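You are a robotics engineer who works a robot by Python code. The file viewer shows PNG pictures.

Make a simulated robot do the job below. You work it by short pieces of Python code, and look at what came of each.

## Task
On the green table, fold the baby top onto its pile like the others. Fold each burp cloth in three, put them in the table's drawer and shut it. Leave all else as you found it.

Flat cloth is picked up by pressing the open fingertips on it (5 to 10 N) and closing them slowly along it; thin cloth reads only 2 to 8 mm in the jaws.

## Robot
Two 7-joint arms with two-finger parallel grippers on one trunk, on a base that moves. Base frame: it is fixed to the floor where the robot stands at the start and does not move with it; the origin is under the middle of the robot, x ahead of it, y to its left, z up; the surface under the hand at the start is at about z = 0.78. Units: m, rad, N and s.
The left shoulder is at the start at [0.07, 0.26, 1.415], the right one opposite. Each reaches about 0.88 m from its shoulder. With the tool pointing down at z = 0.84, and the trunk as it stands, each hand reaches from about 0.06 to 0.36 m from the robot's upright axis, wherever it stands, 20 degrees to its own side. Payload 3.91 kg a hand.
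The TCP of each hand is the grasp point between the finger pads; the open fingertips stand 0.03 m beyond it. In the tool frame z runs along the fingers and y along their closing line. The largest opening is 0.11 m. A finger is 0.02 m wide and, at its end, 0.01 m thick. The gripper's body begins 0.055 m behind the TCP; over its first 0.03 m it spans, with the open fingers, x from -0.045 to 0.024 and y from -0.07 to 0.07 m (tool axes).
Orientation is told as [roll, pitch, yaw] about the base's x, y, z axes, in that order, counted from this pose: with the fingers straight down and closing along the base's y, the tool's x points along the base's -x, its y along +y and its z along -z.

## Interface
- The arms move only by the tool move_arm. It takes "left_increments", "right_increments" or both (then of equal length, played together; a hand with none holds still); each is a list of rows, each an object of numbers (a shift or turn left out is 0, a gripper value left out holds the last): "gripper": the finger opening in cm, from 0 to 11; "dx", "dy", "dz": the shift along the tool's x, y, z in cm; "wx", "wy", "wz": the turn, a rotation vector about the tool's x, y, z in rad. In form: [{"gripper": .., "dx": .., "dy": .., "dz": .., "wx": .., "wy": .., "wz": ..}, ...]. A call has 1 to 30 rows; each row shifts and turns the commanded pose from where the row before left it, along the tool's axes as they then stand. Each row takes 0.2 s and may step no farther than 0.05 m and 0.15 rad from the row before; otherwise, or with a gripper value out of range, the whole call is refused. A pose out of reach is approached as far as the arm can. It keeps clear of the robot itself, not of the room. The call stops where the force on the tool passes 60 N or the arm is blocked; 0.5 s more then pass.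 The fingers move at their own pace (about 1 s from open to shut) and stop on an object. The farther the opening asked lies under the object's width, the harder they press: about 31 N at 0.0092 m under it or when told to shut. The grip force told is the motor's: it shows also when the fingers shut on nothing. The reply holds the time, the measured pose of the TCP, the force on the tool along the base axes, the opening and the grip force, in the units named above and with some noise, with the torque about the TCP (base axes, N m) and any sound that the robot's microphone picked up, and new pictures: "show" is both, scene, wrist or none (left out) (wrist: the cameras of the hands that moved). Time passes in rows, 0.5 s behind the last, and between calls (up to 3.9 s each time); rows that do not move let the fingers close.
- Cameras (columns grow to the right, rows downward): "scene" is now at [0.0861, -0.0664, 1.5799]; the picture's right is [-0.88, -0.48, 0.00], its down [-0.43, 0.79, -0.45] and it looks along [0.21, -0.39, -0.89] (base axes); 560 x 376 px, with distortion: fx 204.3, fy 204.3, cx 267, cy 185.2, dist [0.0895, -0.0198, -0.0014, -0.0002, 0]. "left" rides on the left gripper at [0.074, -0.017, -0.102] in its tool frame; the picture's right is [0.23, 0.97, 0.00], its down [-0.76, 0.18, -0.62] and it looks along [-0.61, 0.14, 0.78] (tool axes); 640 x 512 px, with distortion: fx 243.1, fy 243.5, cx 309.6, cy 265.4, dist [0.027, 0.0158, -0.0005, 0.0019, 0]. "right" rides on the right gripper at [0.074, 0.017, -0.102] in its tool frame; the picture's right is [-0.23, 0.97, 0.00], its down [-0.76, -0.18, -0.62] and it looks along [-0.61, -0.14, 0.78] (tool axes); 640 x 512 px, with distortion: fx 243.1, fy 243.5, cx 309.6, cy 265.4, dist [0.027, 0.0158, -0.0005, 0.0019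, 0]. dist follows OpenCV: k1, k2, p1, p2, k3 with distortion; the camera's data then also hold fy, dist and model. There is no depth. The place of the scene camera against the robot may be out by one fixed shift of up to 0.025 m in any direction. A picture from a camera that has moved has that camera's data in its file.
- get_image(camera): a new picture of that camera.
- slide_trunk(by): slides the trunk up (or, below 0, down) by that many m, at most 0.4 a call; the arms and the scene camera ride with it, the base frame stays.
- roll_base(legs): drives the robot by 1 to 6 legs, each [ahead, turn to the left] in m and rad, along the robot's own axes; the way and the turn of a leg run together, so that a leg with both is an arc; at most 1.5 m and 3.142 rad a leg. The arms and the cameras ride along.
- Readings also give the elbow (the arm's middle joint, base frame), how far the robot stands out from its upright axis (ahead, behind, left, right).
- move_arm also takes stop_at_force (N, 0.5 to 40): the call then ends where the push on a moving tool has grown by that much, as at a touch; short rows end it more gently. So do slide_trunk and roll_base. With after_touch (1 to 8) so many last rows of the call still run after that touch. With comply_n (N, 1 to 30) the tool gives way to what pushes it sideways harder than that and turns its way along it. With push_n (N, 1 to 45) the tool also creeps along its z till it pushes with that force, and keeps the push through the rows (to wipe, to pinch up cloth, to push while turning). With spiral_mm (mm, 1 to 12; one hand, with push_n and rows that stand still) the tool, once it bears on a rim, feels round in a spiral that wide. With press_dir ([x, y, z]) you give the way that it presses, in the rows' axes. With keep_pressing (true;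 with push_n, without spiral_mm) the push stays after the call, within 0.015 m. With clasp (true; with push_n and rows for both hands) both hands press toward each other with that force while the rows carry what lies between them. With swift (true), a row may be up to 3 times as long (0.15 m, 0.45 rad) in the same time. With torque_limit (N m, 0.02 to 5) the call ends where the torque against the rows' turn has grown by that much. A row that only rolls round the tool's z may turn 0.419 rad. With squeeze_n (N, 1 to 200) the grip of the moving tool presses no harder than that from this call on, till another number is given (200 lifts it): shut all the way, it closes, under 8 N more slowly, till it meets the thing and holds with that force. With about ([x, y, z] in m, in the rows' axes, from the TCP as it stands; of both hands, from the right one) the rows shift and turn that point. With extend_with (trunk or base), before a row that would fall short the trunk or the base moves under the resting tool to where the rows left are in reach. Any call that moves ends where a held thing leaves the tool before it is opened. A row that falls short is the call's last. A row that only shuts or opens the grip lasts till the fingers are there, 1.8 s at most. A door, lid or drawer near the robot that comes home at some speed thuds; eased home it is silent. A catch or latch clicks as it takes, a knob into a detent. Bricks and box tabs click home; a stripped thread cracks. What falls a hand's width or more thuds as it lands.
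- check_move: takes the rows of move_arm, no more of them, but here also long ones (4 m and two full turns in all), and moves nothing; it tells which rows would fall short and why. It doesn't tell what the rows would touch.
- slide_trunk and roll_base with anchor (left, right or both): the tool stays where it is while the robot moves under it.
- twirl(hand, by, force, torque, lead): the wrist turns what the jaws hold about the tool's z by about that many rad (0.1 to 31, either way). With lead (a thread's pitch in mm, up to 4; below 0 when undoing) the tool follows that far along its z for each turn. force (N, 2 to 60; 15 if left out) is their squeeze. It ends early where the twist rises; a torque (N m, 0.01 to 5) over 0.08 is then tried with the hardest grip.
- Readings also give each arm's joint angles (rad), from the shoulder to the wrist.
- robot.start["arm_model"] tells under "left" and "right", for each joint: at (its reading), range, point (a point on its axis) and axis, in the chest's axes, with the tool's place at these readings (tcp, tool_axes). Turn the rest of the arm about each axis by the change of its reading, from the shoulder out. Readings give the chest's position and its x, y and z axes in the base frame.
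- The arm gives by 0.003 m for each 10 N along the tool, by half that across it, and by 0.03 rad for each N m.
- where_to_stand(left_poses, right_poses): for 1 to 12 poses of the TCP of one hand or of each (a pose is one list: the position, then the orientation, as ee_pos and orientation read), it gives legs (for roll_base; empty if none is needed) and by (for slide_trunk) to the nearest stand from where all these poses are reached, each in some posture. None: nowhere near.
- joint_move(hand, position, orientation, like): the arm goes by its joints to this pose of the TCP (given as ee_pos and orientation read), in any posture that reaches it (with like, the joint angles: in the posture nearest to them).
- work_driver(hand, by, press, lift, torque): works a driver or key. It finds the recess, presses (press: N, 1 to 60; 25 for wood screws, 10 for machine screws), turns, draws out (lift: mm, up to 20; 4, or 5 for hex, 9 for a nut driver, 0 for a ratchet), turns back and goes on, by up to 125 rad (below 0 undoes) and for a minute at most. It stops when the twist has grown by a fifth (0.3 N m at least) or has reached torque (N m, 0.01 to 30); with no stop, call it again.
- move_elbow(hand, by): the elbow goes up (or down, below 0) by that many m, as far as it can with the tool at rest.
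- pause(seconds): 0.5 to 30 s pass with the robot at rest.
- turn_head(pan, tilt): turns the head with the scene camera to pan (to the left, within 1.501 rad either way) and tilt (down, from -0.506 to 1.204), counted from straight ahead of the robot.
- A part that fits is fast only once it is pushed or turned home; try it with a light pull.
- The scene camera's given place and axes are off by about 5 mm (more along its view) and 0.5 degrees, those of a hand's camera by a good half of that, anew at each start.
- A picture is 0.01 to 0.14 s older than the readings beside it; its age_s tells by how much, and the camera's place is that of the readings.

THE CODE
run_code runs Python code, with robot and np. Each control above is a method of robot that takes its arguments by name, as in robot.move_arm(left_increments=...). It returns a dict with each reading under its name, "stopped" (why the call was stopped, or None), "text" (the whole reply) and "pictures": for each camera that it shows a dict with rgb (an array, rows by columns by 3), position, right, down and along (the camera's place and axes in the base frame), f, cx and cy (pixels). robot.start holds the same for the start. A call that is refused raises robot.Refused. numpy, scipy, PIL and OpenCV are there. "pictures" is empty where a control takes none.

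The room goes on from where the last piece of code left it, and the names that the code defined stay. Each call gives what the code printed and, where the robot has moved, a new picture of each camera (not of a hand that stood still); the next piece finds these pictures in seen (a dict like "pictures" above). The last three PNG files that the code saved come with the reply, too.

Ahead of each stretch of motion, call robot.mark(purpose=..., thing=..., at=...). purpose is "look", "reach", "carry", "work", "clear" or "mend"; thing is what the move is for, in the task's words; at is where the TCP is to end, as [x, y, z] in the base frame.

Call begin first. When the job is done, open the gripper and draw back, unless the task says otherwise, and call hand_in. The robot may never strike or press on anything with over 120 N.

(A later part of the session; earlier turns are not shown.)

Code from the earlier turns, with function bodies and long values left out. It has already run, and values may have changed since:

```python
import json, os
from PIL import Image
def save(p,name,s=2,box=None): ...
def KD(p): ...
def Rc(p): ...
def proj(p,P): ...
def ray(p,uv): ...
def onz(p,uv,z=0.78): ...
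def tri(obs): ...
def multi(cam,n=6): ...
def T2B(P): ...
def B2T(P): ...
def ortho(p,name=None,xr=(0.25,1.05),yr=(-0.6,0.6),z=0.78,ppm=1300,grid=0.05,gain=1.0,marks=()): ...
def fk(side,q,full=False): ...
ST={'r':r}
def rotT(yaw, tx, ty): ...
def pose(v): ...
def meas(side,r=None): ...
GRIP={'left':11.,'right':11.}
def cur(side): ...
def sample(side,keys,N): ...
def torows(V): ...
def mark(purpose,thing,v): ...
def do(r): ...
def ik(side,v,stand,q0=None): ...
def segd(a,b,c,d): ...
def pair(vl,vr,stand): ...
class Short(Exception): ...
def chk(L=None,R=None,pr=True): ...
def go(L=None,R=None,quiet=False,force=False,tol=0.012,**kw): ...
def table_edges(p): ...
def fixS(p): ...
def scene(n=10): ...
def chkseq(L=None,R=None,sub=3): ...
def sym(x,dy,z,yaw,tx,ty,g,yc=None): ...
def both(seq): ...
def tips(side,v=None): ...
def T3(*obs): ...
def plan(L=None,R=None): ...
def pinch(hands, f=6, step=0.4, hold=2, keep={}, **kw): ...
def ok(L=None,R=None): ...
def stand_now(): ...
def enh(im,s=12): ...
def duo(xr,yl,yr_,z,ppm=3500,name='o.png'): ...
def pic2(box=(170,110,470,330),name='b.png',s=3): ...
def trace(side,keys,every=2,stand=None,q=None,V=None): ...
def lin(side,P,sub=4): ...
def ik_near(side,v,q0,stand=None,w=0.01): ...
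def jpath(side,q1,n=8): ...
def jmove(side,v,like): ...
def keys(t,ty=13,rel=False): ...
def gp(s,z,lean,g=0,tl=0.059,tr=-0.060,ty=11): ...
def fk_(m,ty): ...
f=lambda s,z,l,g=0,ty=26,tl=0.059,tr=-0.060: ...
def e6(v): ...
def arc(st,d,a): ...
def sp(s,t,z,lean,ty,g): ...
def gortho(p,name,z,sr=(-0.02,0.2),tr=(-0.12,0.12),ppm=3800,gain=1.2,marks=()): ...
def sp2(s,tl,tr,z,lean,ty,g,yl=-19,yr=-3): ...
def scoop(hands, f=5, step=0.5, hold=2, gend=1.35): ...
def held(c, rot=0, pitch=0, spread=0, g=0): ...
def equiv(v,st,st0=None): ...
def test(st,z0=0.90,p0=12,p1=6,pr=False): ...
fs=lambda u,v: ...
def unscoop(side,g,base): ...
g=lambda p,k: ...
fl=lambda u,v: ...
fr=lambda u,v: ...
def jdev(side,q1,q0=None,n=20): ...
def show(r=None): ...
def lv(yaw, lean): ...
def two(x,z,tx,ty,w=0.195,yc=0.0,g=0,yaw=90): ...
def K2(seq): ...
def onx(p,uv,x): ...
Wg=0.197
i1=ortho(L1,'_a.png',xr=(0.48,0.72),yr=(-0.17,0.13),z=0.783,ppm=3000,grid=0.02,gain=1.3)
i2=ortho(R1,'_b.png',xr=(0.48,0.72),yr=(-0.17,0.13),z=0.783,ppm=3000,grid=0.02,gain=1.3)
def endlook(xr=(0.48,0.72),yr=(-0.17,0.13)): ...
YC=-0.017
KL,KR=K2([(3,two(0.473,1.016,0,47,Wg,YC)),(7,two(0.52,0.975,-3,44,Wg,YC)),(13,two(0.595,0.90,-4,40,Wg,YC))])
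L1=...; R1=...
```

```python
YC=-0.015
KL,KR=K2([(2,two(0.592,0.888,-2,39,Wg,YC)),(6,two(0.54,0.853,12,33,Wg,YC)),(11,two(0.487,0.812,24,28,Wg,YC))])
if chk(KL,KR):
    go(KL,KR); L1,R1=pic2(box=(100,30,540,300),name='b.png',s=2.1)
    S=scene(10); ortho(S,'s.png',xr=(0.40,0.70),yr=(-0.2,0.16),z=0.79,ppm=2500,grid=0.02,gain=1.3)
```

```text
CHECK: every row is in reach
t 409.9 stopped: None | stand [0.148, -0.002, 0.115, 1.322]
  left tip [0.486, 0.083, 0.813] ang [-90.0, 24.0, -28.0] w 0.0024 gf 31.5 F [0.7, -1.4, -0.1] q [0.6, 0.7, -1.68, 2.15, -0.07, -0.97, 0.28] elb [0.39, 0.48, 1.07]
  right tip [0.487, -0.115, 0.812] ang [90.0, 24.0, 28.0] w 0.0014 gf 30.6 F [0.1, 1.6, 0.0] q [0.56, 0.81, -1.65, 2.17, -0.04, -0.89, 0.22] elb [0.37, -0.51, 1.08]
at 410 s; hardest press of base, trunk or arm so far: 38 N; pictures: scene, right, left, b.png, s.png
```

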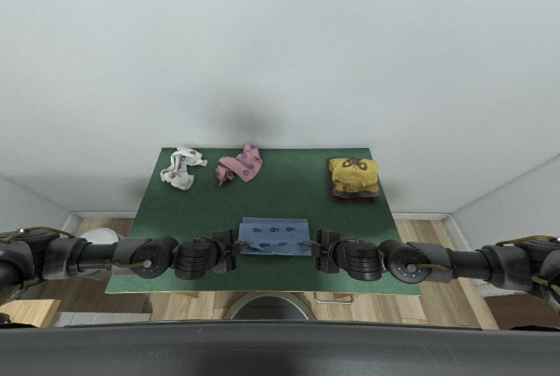

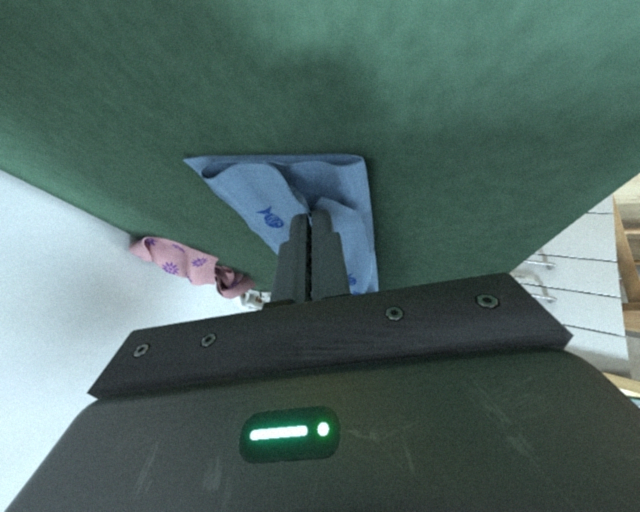

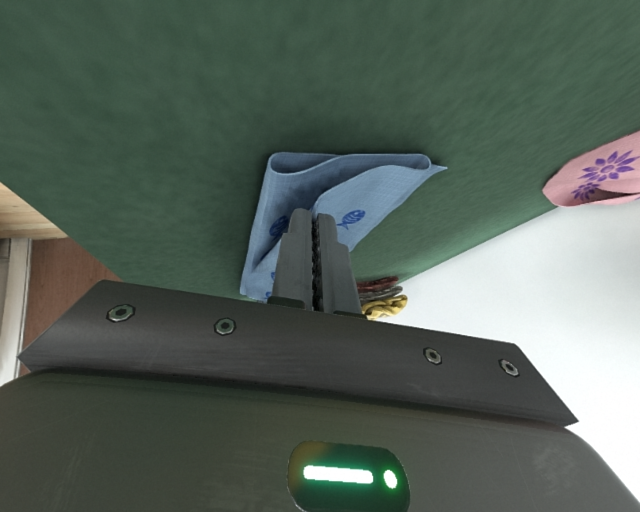

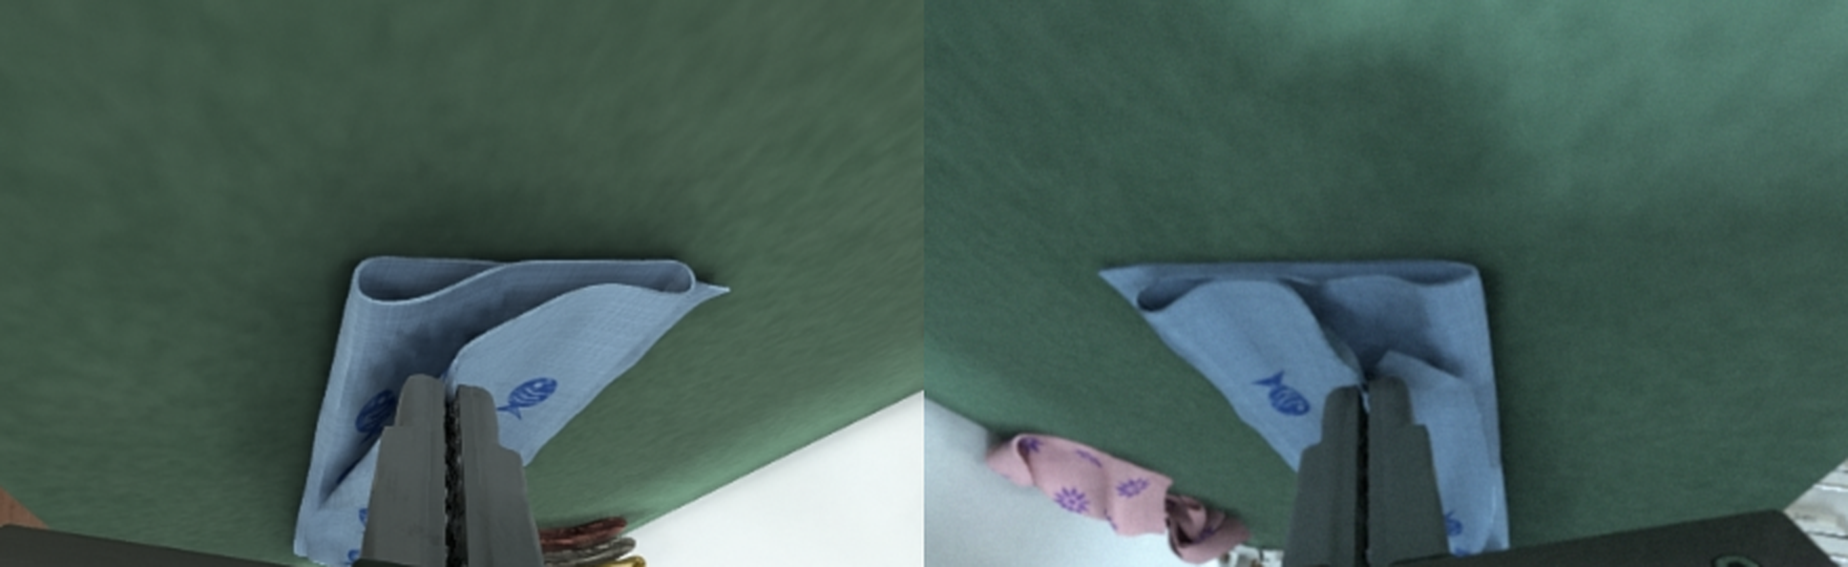

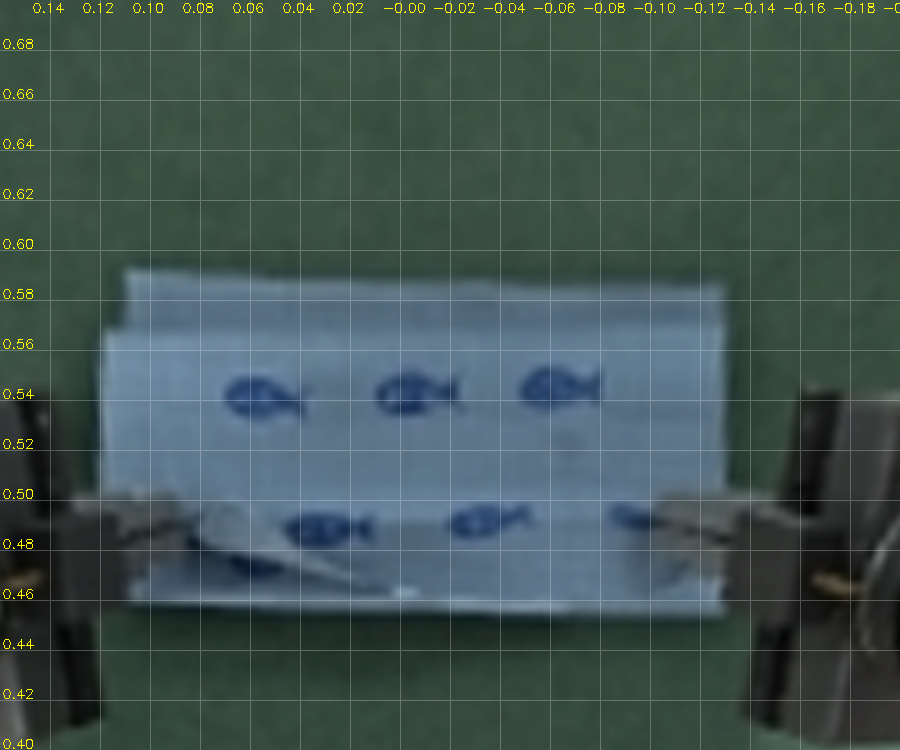

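```python
KL,KR=K2([(3,two(0.495,0.798,26,26,Wg,YC)),(4,two(0.493,0.797,26,26,Wg,YC,2.6)),(5,two(0.488,0.797,26,26,Wg+0.006,YC,2.6)),(7,two(0.468,0.802,26,26,Wg+0.02,YC,2.6)),(10,two(0.455,0.85,20,26,Wg+0.06,YC,3.0))])
mark('clear','burp cloth',KL[-1][1])
if chk(KL,KR):
    go(KL,KR); L1,R1=pic2(box=(100,30,540,300),name='b.png',s=2.1)
    S=scene(10); ortho(S,'s.png',xr=(0.40,0.70),yr=(-0.2,0.16),z=0.79,ppm=2500,grid=0.02,gain=1.3)
```

```text
CHECK: every row is in reach
t 412.5 stopped: None | stand [0.148, -0.002, 0.115, 1.322]
  left tip [0.455, 0.114, 0.85] ang [-90.0, 20.0, -26.0] w 0.0294 gf 0.0 F [0.4, -0.4, -0.4] q [0.75, 0.78, -1.78, 2.33, -0.26, -1.04, 0.54] elb [0.41, 0.51, 1.11]
  right tip [0.455, -0.143, 0.851] ang [90.0, 20.0, 26.0] w 0.0294 gf 0.2 F [0.3, 0.5, 0.1] q [0.66, 0.91, -1.7, 2.35, -0.23, -0.96, 0.43] elb [0.38, -0.54, 1.12]
at 413 s; hardest press of base, trunk or arm so far: 38 N; pictures: scene, right, left, b.png, s.png
```

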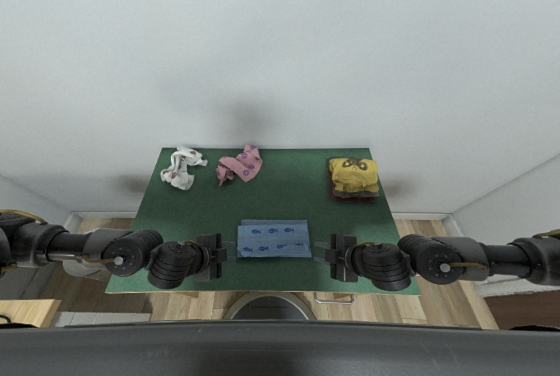

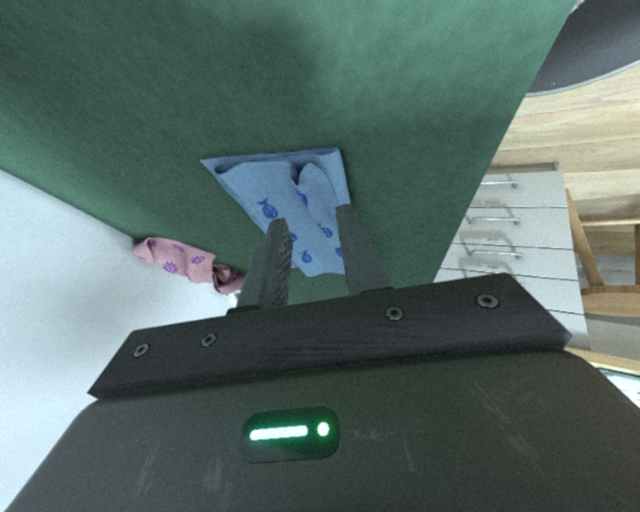

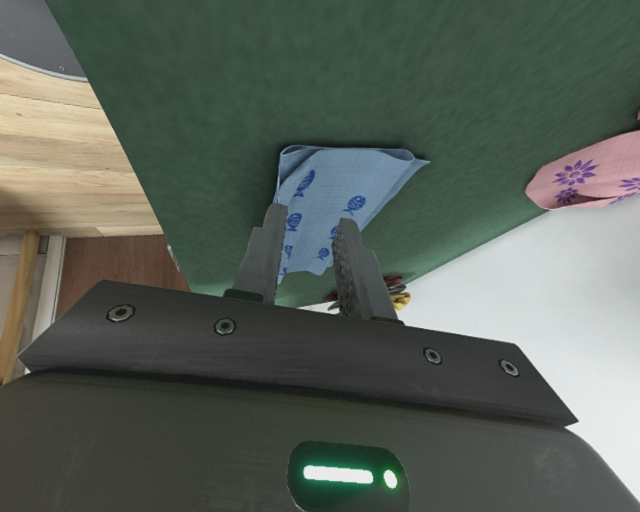

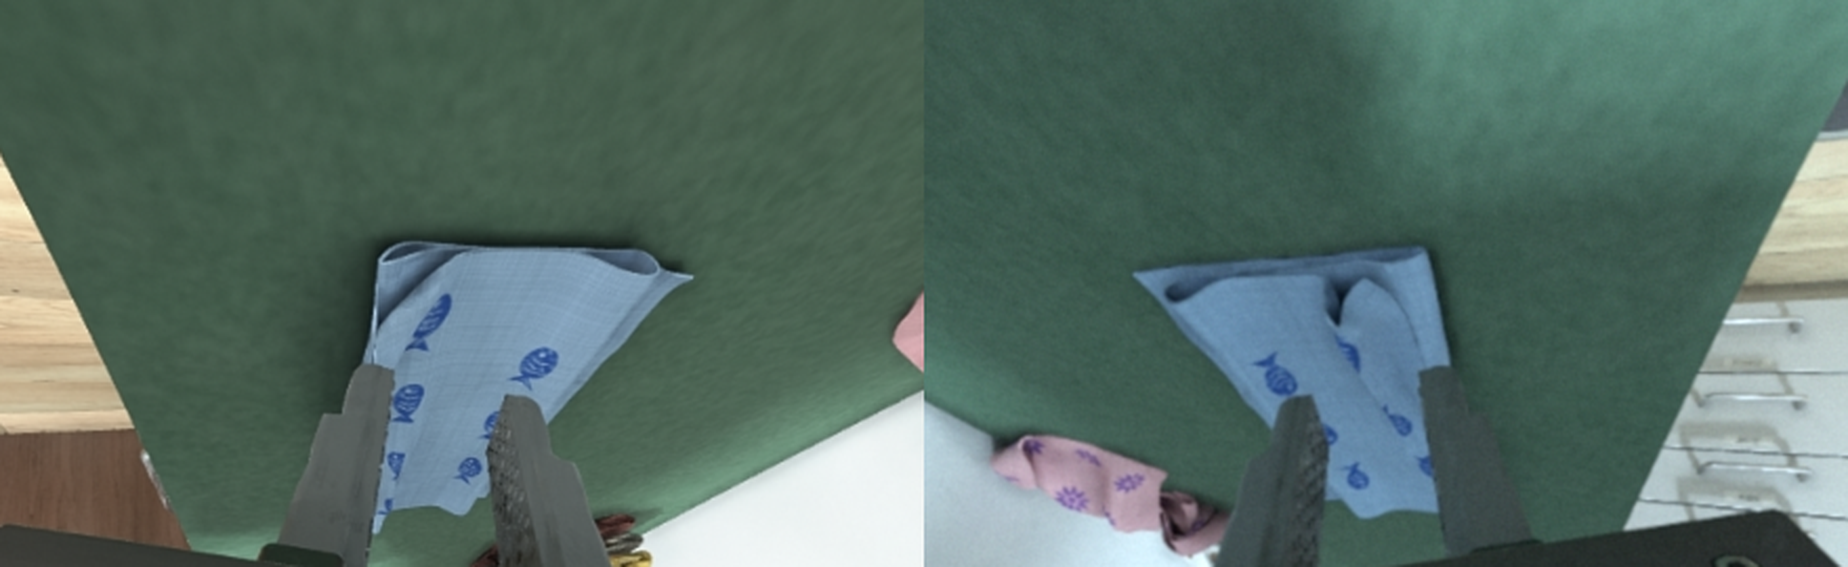

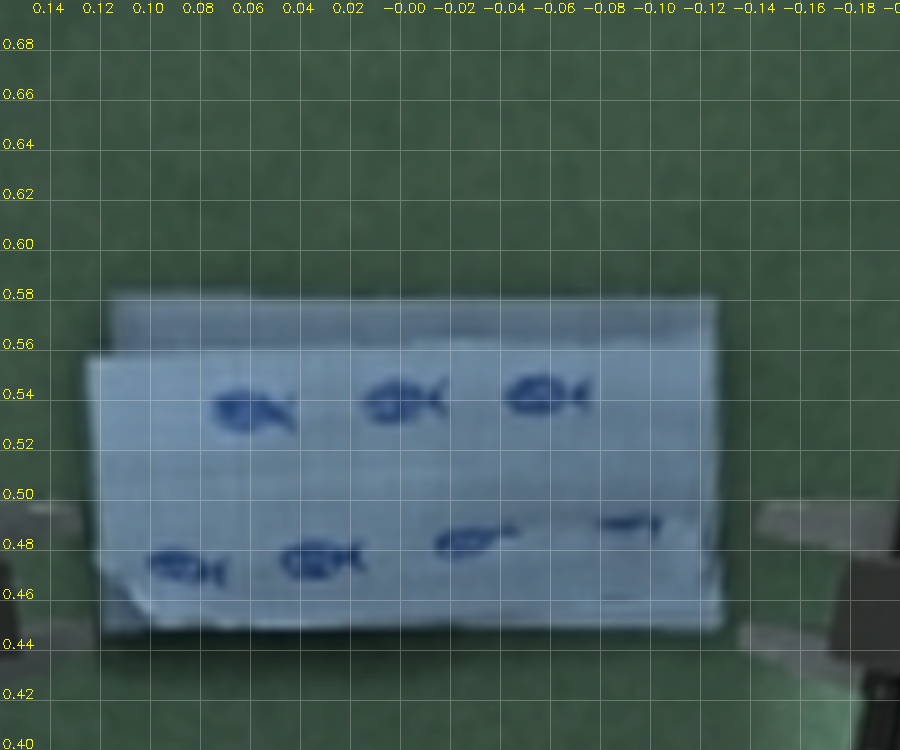

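```python
S=scene(16); save(g(S,1.3),'s.png',10,box=(300,275,400,325))
for z in (0.70,0.72,0.74): print(z,B2T(onz(S,np.array([[316,302],[353,302]]),z)).round(3).tolist())
for bx in (0.148,0.08,0.0):
  for tx,ty in ((35,0),(45,0),(35,15),(55,0)):
    q,e=ik_near('right',[0.33,-0.205,0.71,90,tx,ty],ST['r']['right_joint angles'],stand=(bx,-0.002,0,1.322)); print(bx,tx,ty,q.round(2),round(e,3))
```

```text
0.7 [[0.328, -0.145, 0.7], [0.331, -0.266, 0.7]]
0.72 [[0.327, -0.141, 0.72], [0.33, -0.259, 0.72]]
0.74 [[0.326, -0.136, 0.74], [0.328, -0.252, 0.74]]
0.148 35 0 [ 0.7   0.23 -2.57  1.95 -0.69 -1.8   1.65] 0.0
0.148 45 0 [-0.26  0.53 -1.57  1.77  1.38 -0.49 -1.19] 0.0
0.148 35 15 [-0.07  0.76 -1.73  1.91  1.04 -0.58 -0.77] 0.0
0.148 55 0 [ 0.56  0.18 -2.57  1.73 -0.75 -2.01  1.75] 0.024
0.08 35 0 [ 0.01  0.59 -1.66  1.89  1.3  -0.89 -1.13] 0.0
0.08 45 0 [-0.1   0.55 -1.6   1.78  1.33 -0.64 -1.15] 0.0
0.08 35 15 [ 0.12  0.77 -1.76  1.91  0.9  -0.69 -0.61] 0.0
0.08 55 0 [-0.15  0.5  -1.59  1.63  1.38 -0.42 -1.09] 0.0
0.0 35 0 [ 0.51  0.58 -2.11  1.83  1.11 -1.15 -0.59] 0.0
0.0 45 0 [ 0.16  0.56 -1.72  1.74  1.24 -0.83 -0.97] 0.0
0.0 35 15 [ 0.37  0.78 -1.81  1.86  0.65 -0.76 -0.33] 0.0
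0.0 55 0 [ 0.05  0.51 -1.64  1.61  1.3  -0.58 -1.  ] 0.0
at 413 s; hardest press of base, trunk or arm so far: 38 N; pictures: s.png
```

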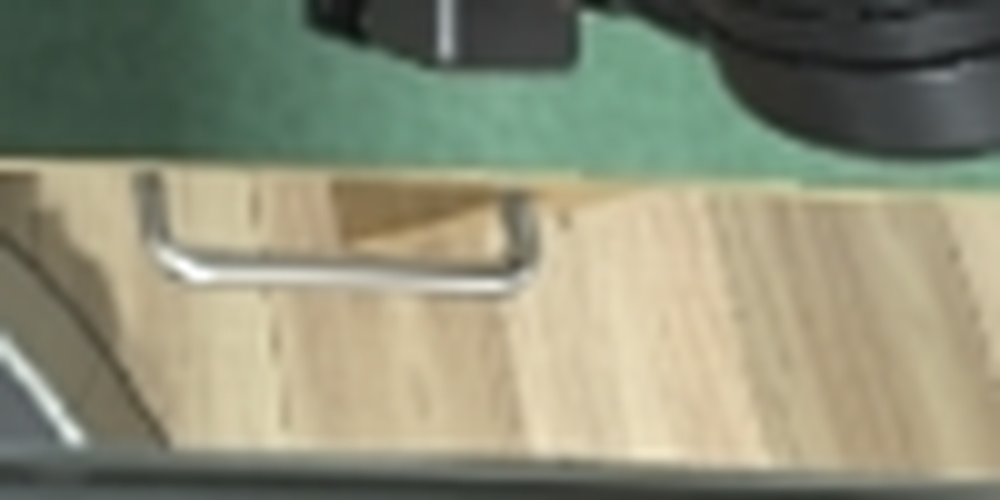

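```python
S=scene(); save(S,'s.png',2.5)
L1=multi('left');R1=multi('right')
save(R1,'r.png',1.5); ortho(S,'o.png',xr=(0.2,1.05),yr=(-0.55,0.6))
show()
```

```text
t 412.5 stopped: None | stand [0.148, -0.002, 0.115, 1.322]
  left tip [0.455, 0.114, 0.85] ang [-90.0, 20.0, -26.0] w 0.0294 gf 0.0 F [0.4, -0.4, -0.4] q [0.75, 0.78, -1.78, 2.33, -0.26, -1.04, 0.54] elb [0.41, 0.51, 1.11]
  right tip [0.455, -0.143, 0.851] ang [90.0, 20.0, 26.0] w 0.0294 gf 0.2 F [0.3, 0.5, 0.1] q [0.66, 0.91, -1.7, 2.35, -0.23, -0.96, 0.43] elb [0.38, -0.54, 1.12]
at 413 s; hardest press of base, trunk or arm so far: 38 N; pictures: s.png, r.png, o.png
```

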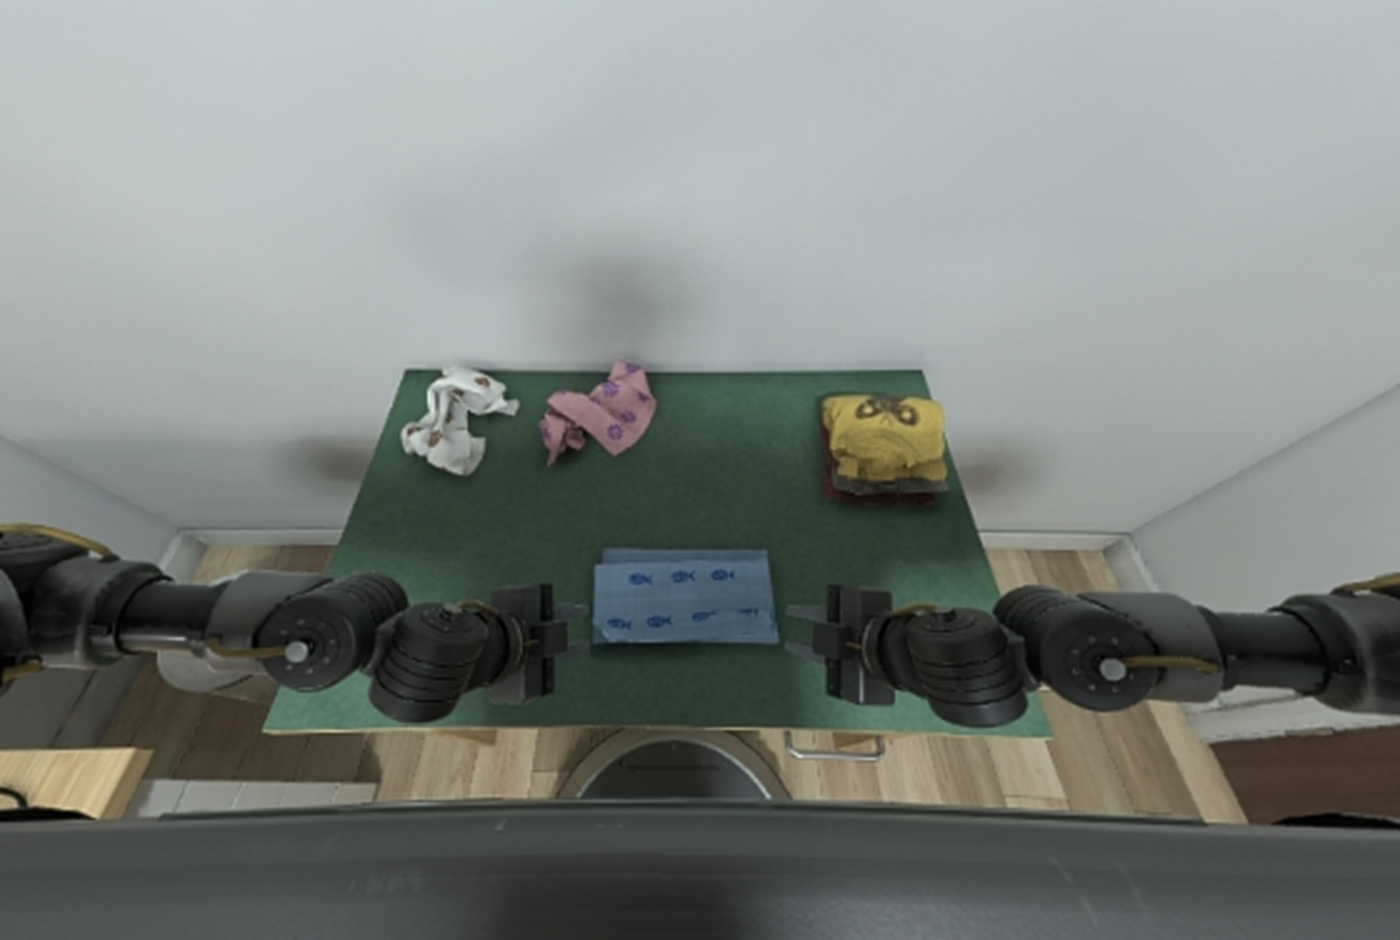

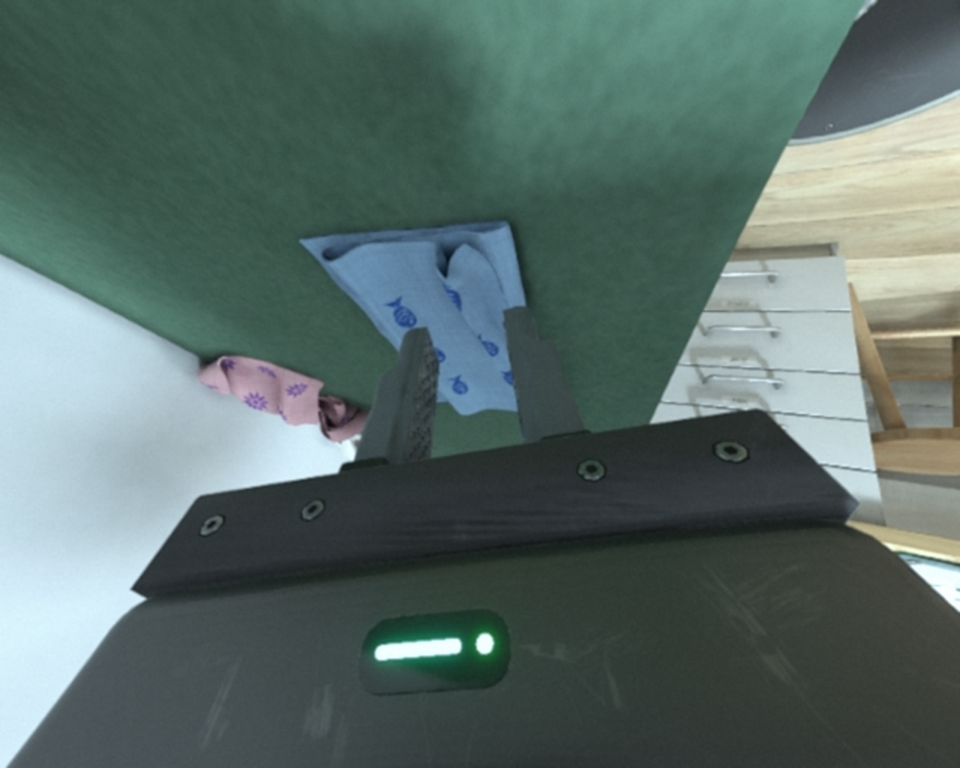

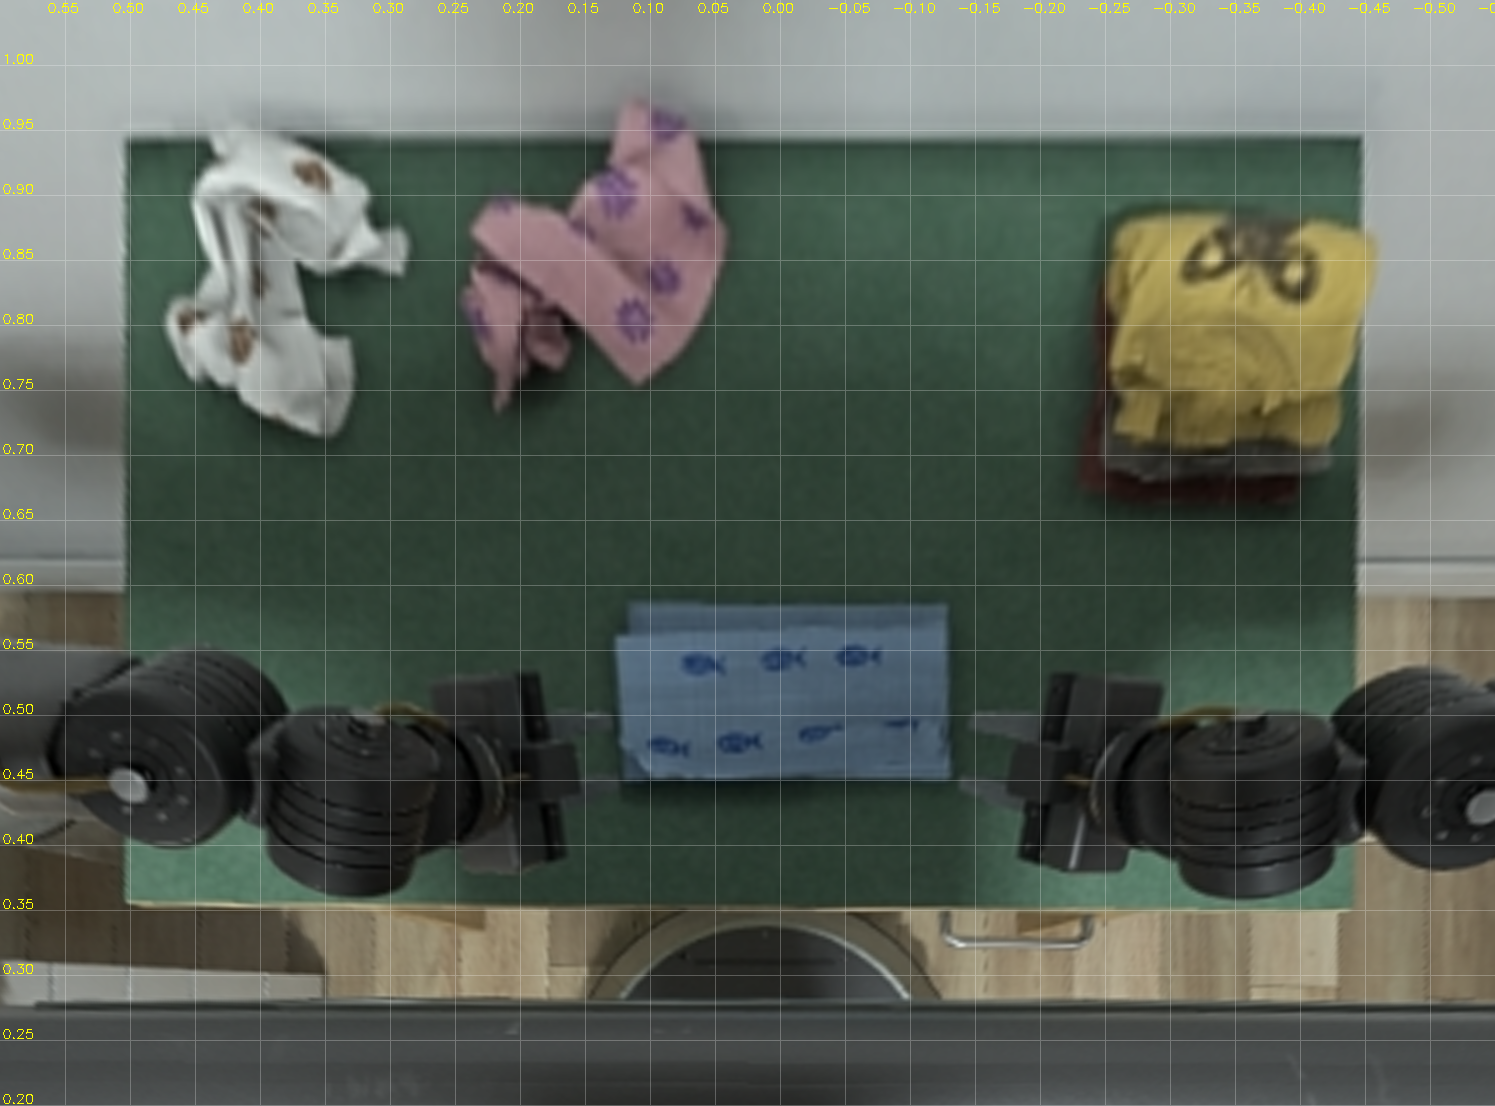

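```python
KR=[(4,[0.37,-0.19,0.86,90,28,20,2.8]),(9,[0.29,-0.20,0.785,90,35,15,2.8])]
chk(R=KR); trace('right',KR)
trace('right',KR+[(14,[0.335,-0.20,0.705,90,35,15,2.8])],every=3)
S0=S
```

```text
CHECK: every row is in reach
0 [0.46, -0.14, 0.85] [90.0, 20.0, 26.0] [0.68, 0.89, -1.7, 2.34, -0.25, -0.96, 0.46] elb [0.38, -0.54, 1.12] err 0.000
2 [0.42, -0.16, 0.86] [90.0, 23.0, 24.0] [0.35, 0.96, -1.55, 2.42, 0.11, -1.05, -0.04] elb [0.3, -0.55, 1.1] err 0.000
4 [0.37, -0.19, 0.86] [90.0, 28.0, 20.0] [-0.36, 0.85, -1.12, 2.5, 0.69, -0.99, -0.99] elb [0.14, -0.53, 1.06] err 0.000
6 [0.33, -0.2, 0.83] [90.0, 32.0, 17.0] [-0.57, 0.77, -1.07, 2.42, 0.83, -0.76, -1.22] elb [0.07, -0.51, 1.07] err 0.000
8 [0.3, -0.2, 0.79] [90.0, 35.0, 15.0] [-0.64, 0.74, -1.1, 2.24, 0.86, -0.54, -1.19] elb [0.05, -0.5, 1.07] err 0.000
0 [0.46, -0.14, 0.85] [90.0, 20.0, 26.0] [0.68, 0.89, -1.7, 2.34, -0.25, -0.96, 0.46] elb [0.38, -0.54, 1.12] err 0.000
3 [0.39, -0.18, 0.86] [90.0, 26.0, 22.0] [-0.08, 0.93, -1.28, 2.47, 0.47, -1.05, -0.6] elb [0.21, -0.55, 1.07] err 0.000
6 [0.33, -0.2, 0.84] [90.0, 32.0, 17.0] [-0.59, 0.76, -1.06, 2.44, 0.85, -0.77, -1.25] elb [0.07, -0.5, 1.07] err 0.000
9 [0.29, -0.2, 0.78] [90.0, 35.0, 15.0] [-0.65, 0.72, -1.1, 2.21, 0.85, -0.51, -1.18] elb [0.05, -0.49, 1.07] err 0.000
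12 [0.32, -0.2, 0.73] [90.0, 35.0, 15.0] [-0.52, 0.69, -1.08, 2.0, 0.71, -0.49, -0.98] elb [0.08, -0.48, 1.05] err 0.000
at 413 s; hardest press of base, trunk or arm so far: 38 N; pictures: scene
```

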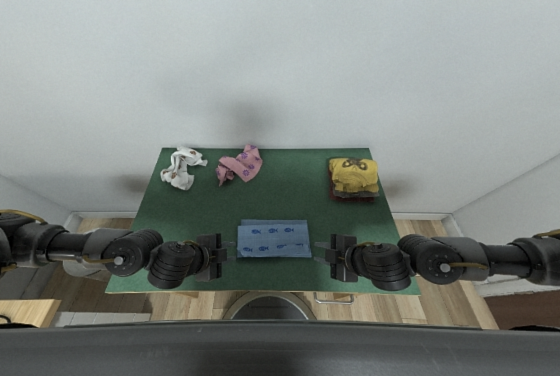

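```python
mark('reach','drawer handle',[0.335,-0.20,0.705,90,35,15])
KR=[(4,[0.37,-0.19,0.838,90,28,20,2.8]),(9,[0.29,-0.20,0.775,90,35,15,2.8])]
go(R=KR)
R1=multi('right'); save(R1,'r.png',2); S=scene()
```

```text
t 414.8 stopped: None | stand [0.148, -0.002, 0.115, 1.322]
  left tip [0.455, 0.114, 0.85] ang [-90.0, 20.0, -26.0] w 0.0294 gf 0.1 F [0.3, -0.5, -0.6] q [0.75, 0.78, -1.79, 2.33, -0.26, -1.04, 0.55] elb [0.41, 0.51, 1.11]
  right tip [0.29, -0.201, 0.776] ang [90.0, 35.0, 15.0] w 0.0294 gf 0.0 F [0.3, 0.7, 0.2] q [-0.47, 0.78, -1.38, 2.17, 1.03, -0.51, -1.12] elb [0.1, -0.5, 1.06]
at 415 s; hardest press of base, trunk or arm so far: 38 N; pictures: scene, right, r.png
```

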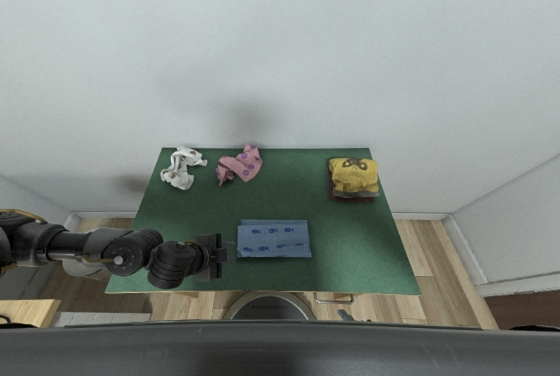

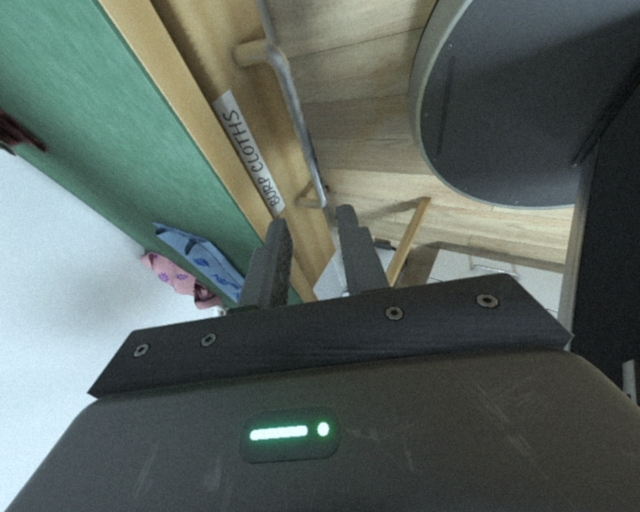

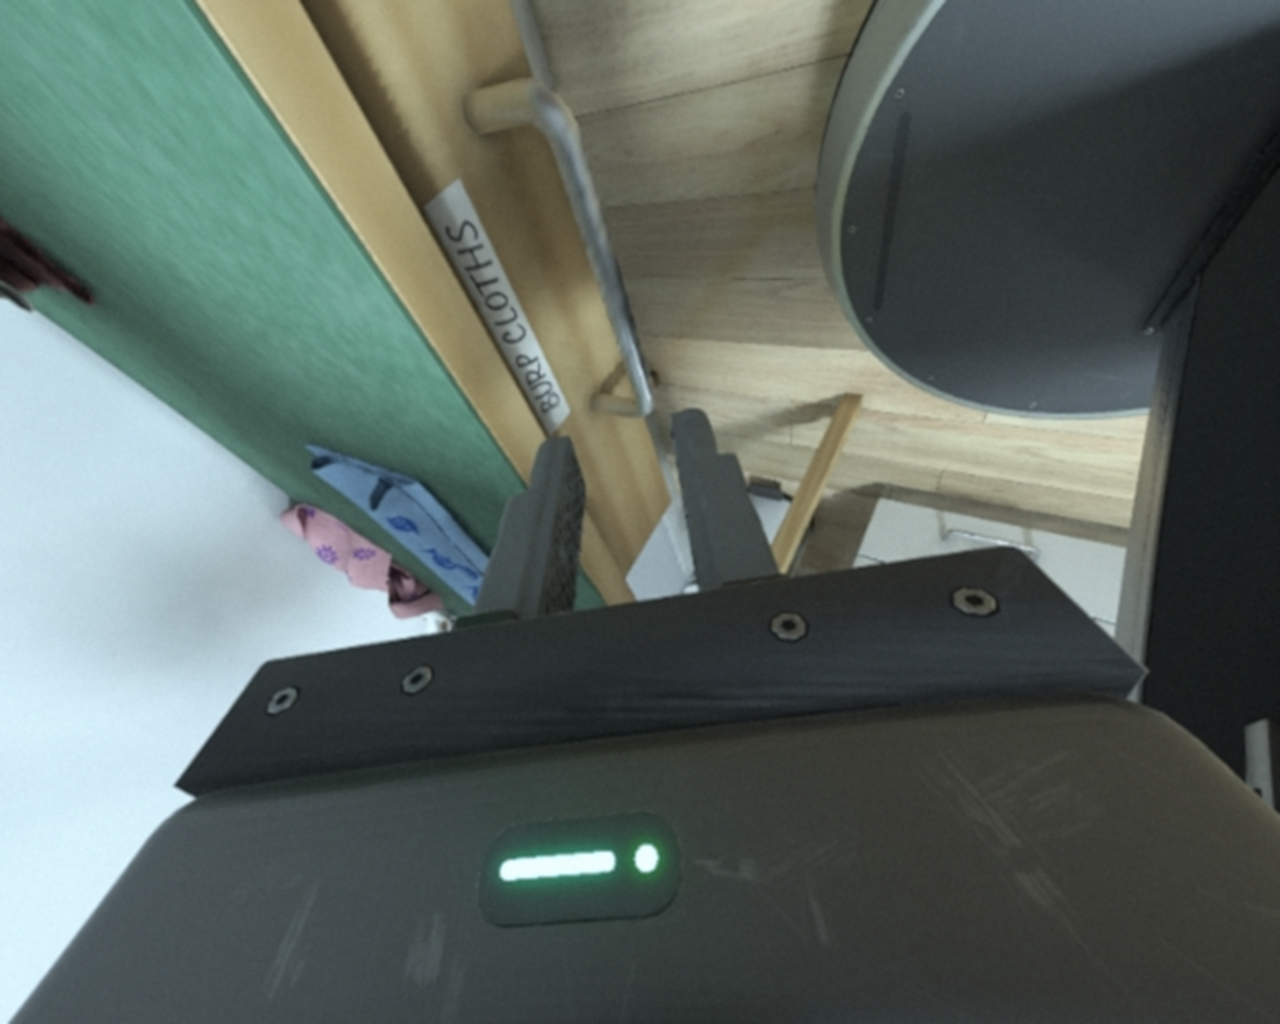

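```python
save(S,'s.png',10,box=(300,280,370,320))
for x in (0.322,0.328,0.334):
    print(x,onx(R1,[[274,53],[290,100],[305,150],[322,202]],x).tolist())
for x in (0.355,0.36,0.365,0.37):
    print('front',x,onx(R1,[[236,56],[297,202],[229,90],[212,103],[285,206],[313,289],[335,250],[256,0]],x).tolist())
print(B2T(R1['position']),B2T(S['position']))
```

```text
0.322 [[0.322, -0.269, 0.72], [0.322, -0.246, 0.719], [0.322, -0.214, 0.72], [0.322, -0.165, 0.72]]
0.328 [[0.328, -0.268, 0.713], [0.328, -0.244, 0.712], [0.328, -0.21, 0.713], [0.328, -0.158, 0.713]]
0.334 [[0.334, -0.266, 0.706], [0.334, -0.241, 0.705], [0.334, -0.205, 0.706], [0.334, -0.151, 0.706]]
front 0.355 [[0.355, -0.271, 0.717], [0.355, -0.157, 0.717], [0.355, -0.261, 0.733], [0.355, -0.261, 0.749], [0.355, -0.166, 0.733], [0.355, -0.041, 0.752], [0.355, -0.045, 0.687], [0.355, -0.285, 0.684]]
front 0.36 [[0.36, -0.27, 0.712], [0.36, -0.152, 0.713], [0.36, -0.259, 0.729], [0.36, -0.26, 0.746], [0.36, -0.162, 0.729], [0.36, -0.033, 0.748], [0.36, -0.036, 0.681], [0.36, -0.284, 0.678]]
front 0.365 [[0.365, -0.269, 0.707], [0.365, -0.148, 0.708], [0.365, -0.258, 0.725], [0.365, -0.258, 0.742], [0.365, -0.157, 0.725], [0.365, -0.024, 0.745], [0.365, -0.027, 0.676], [0.365, -0.284, 0.672]]
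front 0.37 [[0.37, -0.268, 0.703], [0.37, -0.143, 0.703], [0.37, -0.256, 0.721], [0.37, -0.257, 0.739], [0.37, -0.153, 0.721], [0.37, -0.015, 0.741], [0.37, -0.019, 0.67], [0.37, -0.283, 0.666]]
[ 0.20627082 -0.30210528  0.8536    ] [0.27697726 0.01764434 1.4951    ]
at 415 s; hardest press of base, trunk or arm so far: 38 N; pictures: s.png
```

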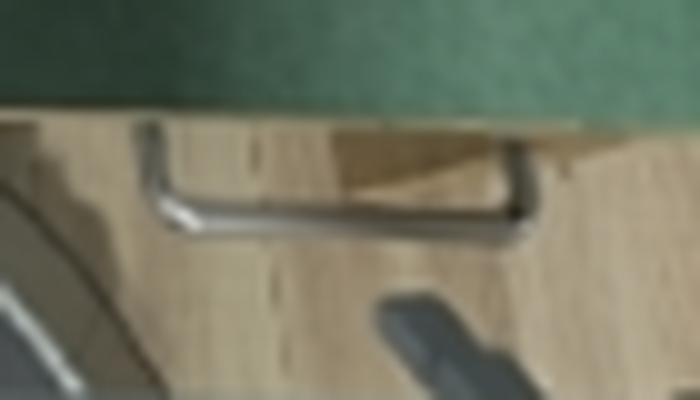

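```python
v=[0.3355,-0.206,0.702,90,35,15,2.5]
mark('reach','drawer handle',v)
go(R=[(3,[0.314,-0.208,0.733,90,35,15,2.5]),(7,v)])
R1=multi('right'); save(R1,'r.png',4,box=(200,80,440,300))
```

```text
t 416.5 stopped: None | stand [0.148, -0.002, 0.115, 1.322]
  left tip [0.455, 0.114, 0.85] ang [-90.0, 20.0, -26.0] w 0.0294 gf 0.0 F [0.3, -0.3, -0.5] q [0.75, 0.78, -1.79, 2.33, -0.26, -1.04, 0.55] elb [0.41, 0.51, 1.11]
  right tip [0.336, -0.206, 0.702] ang [90.0, 35.0, 15.0] w 0.0264 gf 0.0 F [0.1, 0.5, 0.1] q [-0.31, 0.74, -1.34, 1.9, 0.81, -0.51, -0.82] elb [0.14, -0.49, 1.03]
at 417 s; hardest press of base, trunk or arm so far: 38 N; pictures: scene, right, r.png
```

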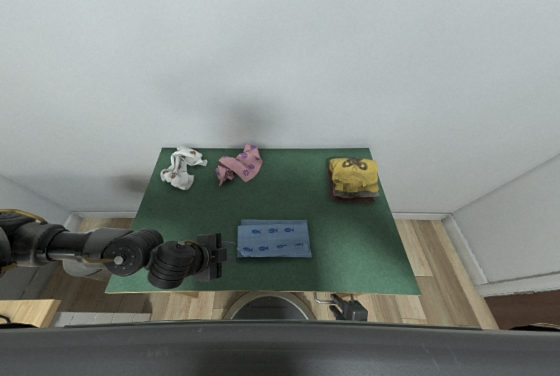

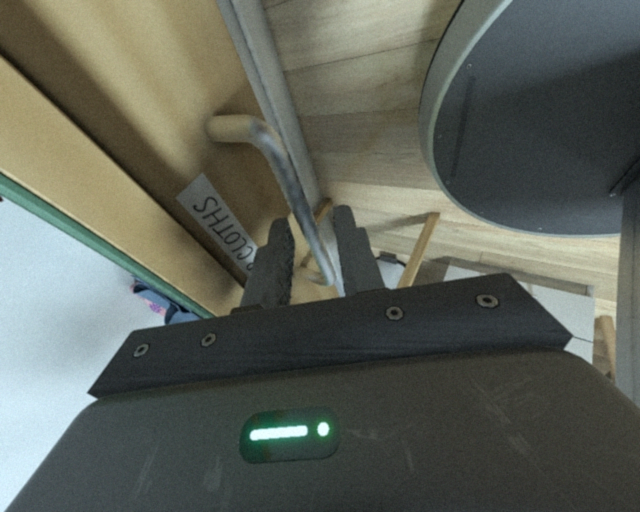

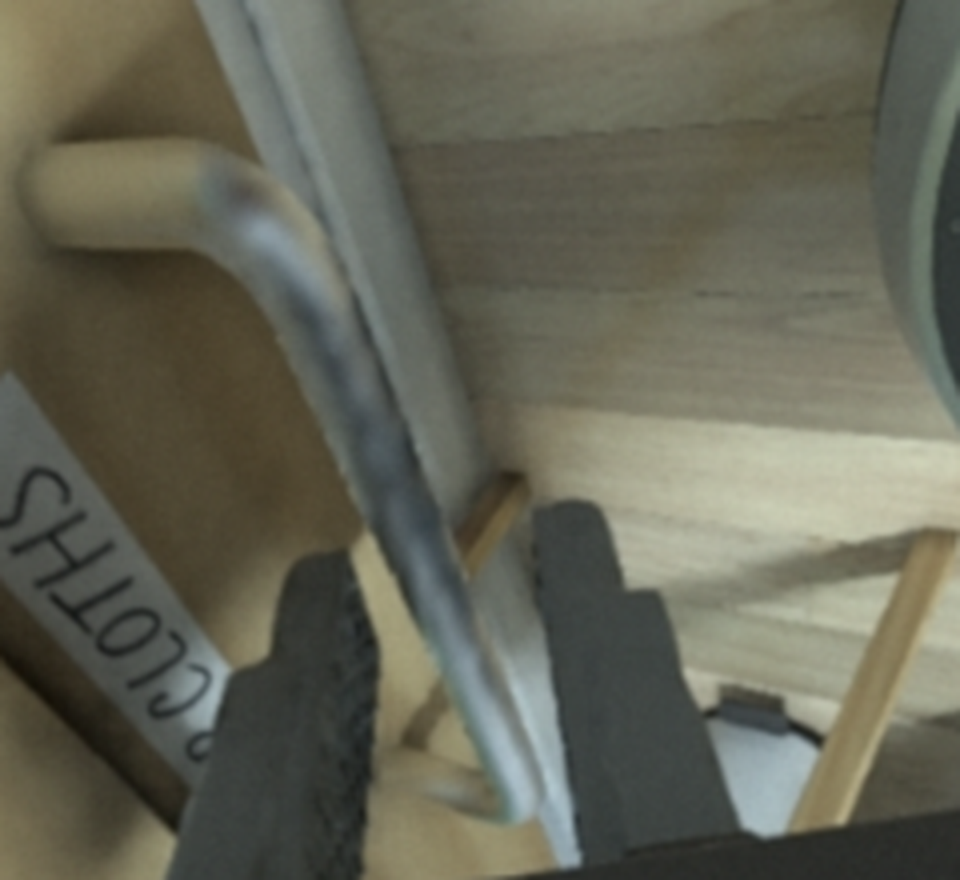

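```python
r=robot.move_arm(right_increments=[dict(gripper=0)]); GRIP['right']=0.; do(r)
mark('work','open the drawer',[0.086,-0.206,0.702,90,35,15])
if r['right_width']>0.004:
    r=robot.roll_base(legs=[[-0.25,0]],stop_at_force=30); do(r)
S=scene(); save(S,'s.png',2.5)
```

```text
t 417.4 stopped: None | stand [0.148, -0.002, 0.115, 1.322]
  left tip [0.455, 0.114, 0.85] ang [-90.0, 20.0, -26.0] w 0.0294 gf 0.1 F [0.3, -0.5, -0.5] q [0.75, 0.78, -1.79, 2.33, -0.26, -1.04, 0.55] elb [0.41, 0.51, 1.11]
  right tip [0.337, -0.206, 0.703] ang [91.0, 35.0, 15.0] w 0.011 gf 30.9 F [3.1, 0.3, 3.8] q [-0.3, 0.75, -1.34, 1.9, 0.81, -0.51, -0.83] elb [0.14, -0.49, 1.03]
t 422.8 stopped: None | stand [-0.099, 0.003, -0.172, 1.322]
  left tip [0.207, 0.112, 0.85] ang [-90.0, 20.0, -26.0] w 0.0294 gf 0.1 F [0.4, -0.5, -0.3] q [0.75, 0.78, -1.79, 2.33, -0.26, -1.04, 0.55] elb [0.17, 0.51, 1.11]
  right tip [0.086, -0.206, 0.703] ang [91.0, 35.0, 15.0] w 0.0109 gf 31.1 F [2.1, 5.3, 2.1] q [-0.3, 0.74, -1.34, 1.9, 0.8, -0.51, -0.84] elb [-0.11, -0.49, 1.03]
at 423 s; hardest press of base, trunk or arm so far: 38 N; pictures: scene, right, left, s.png
```

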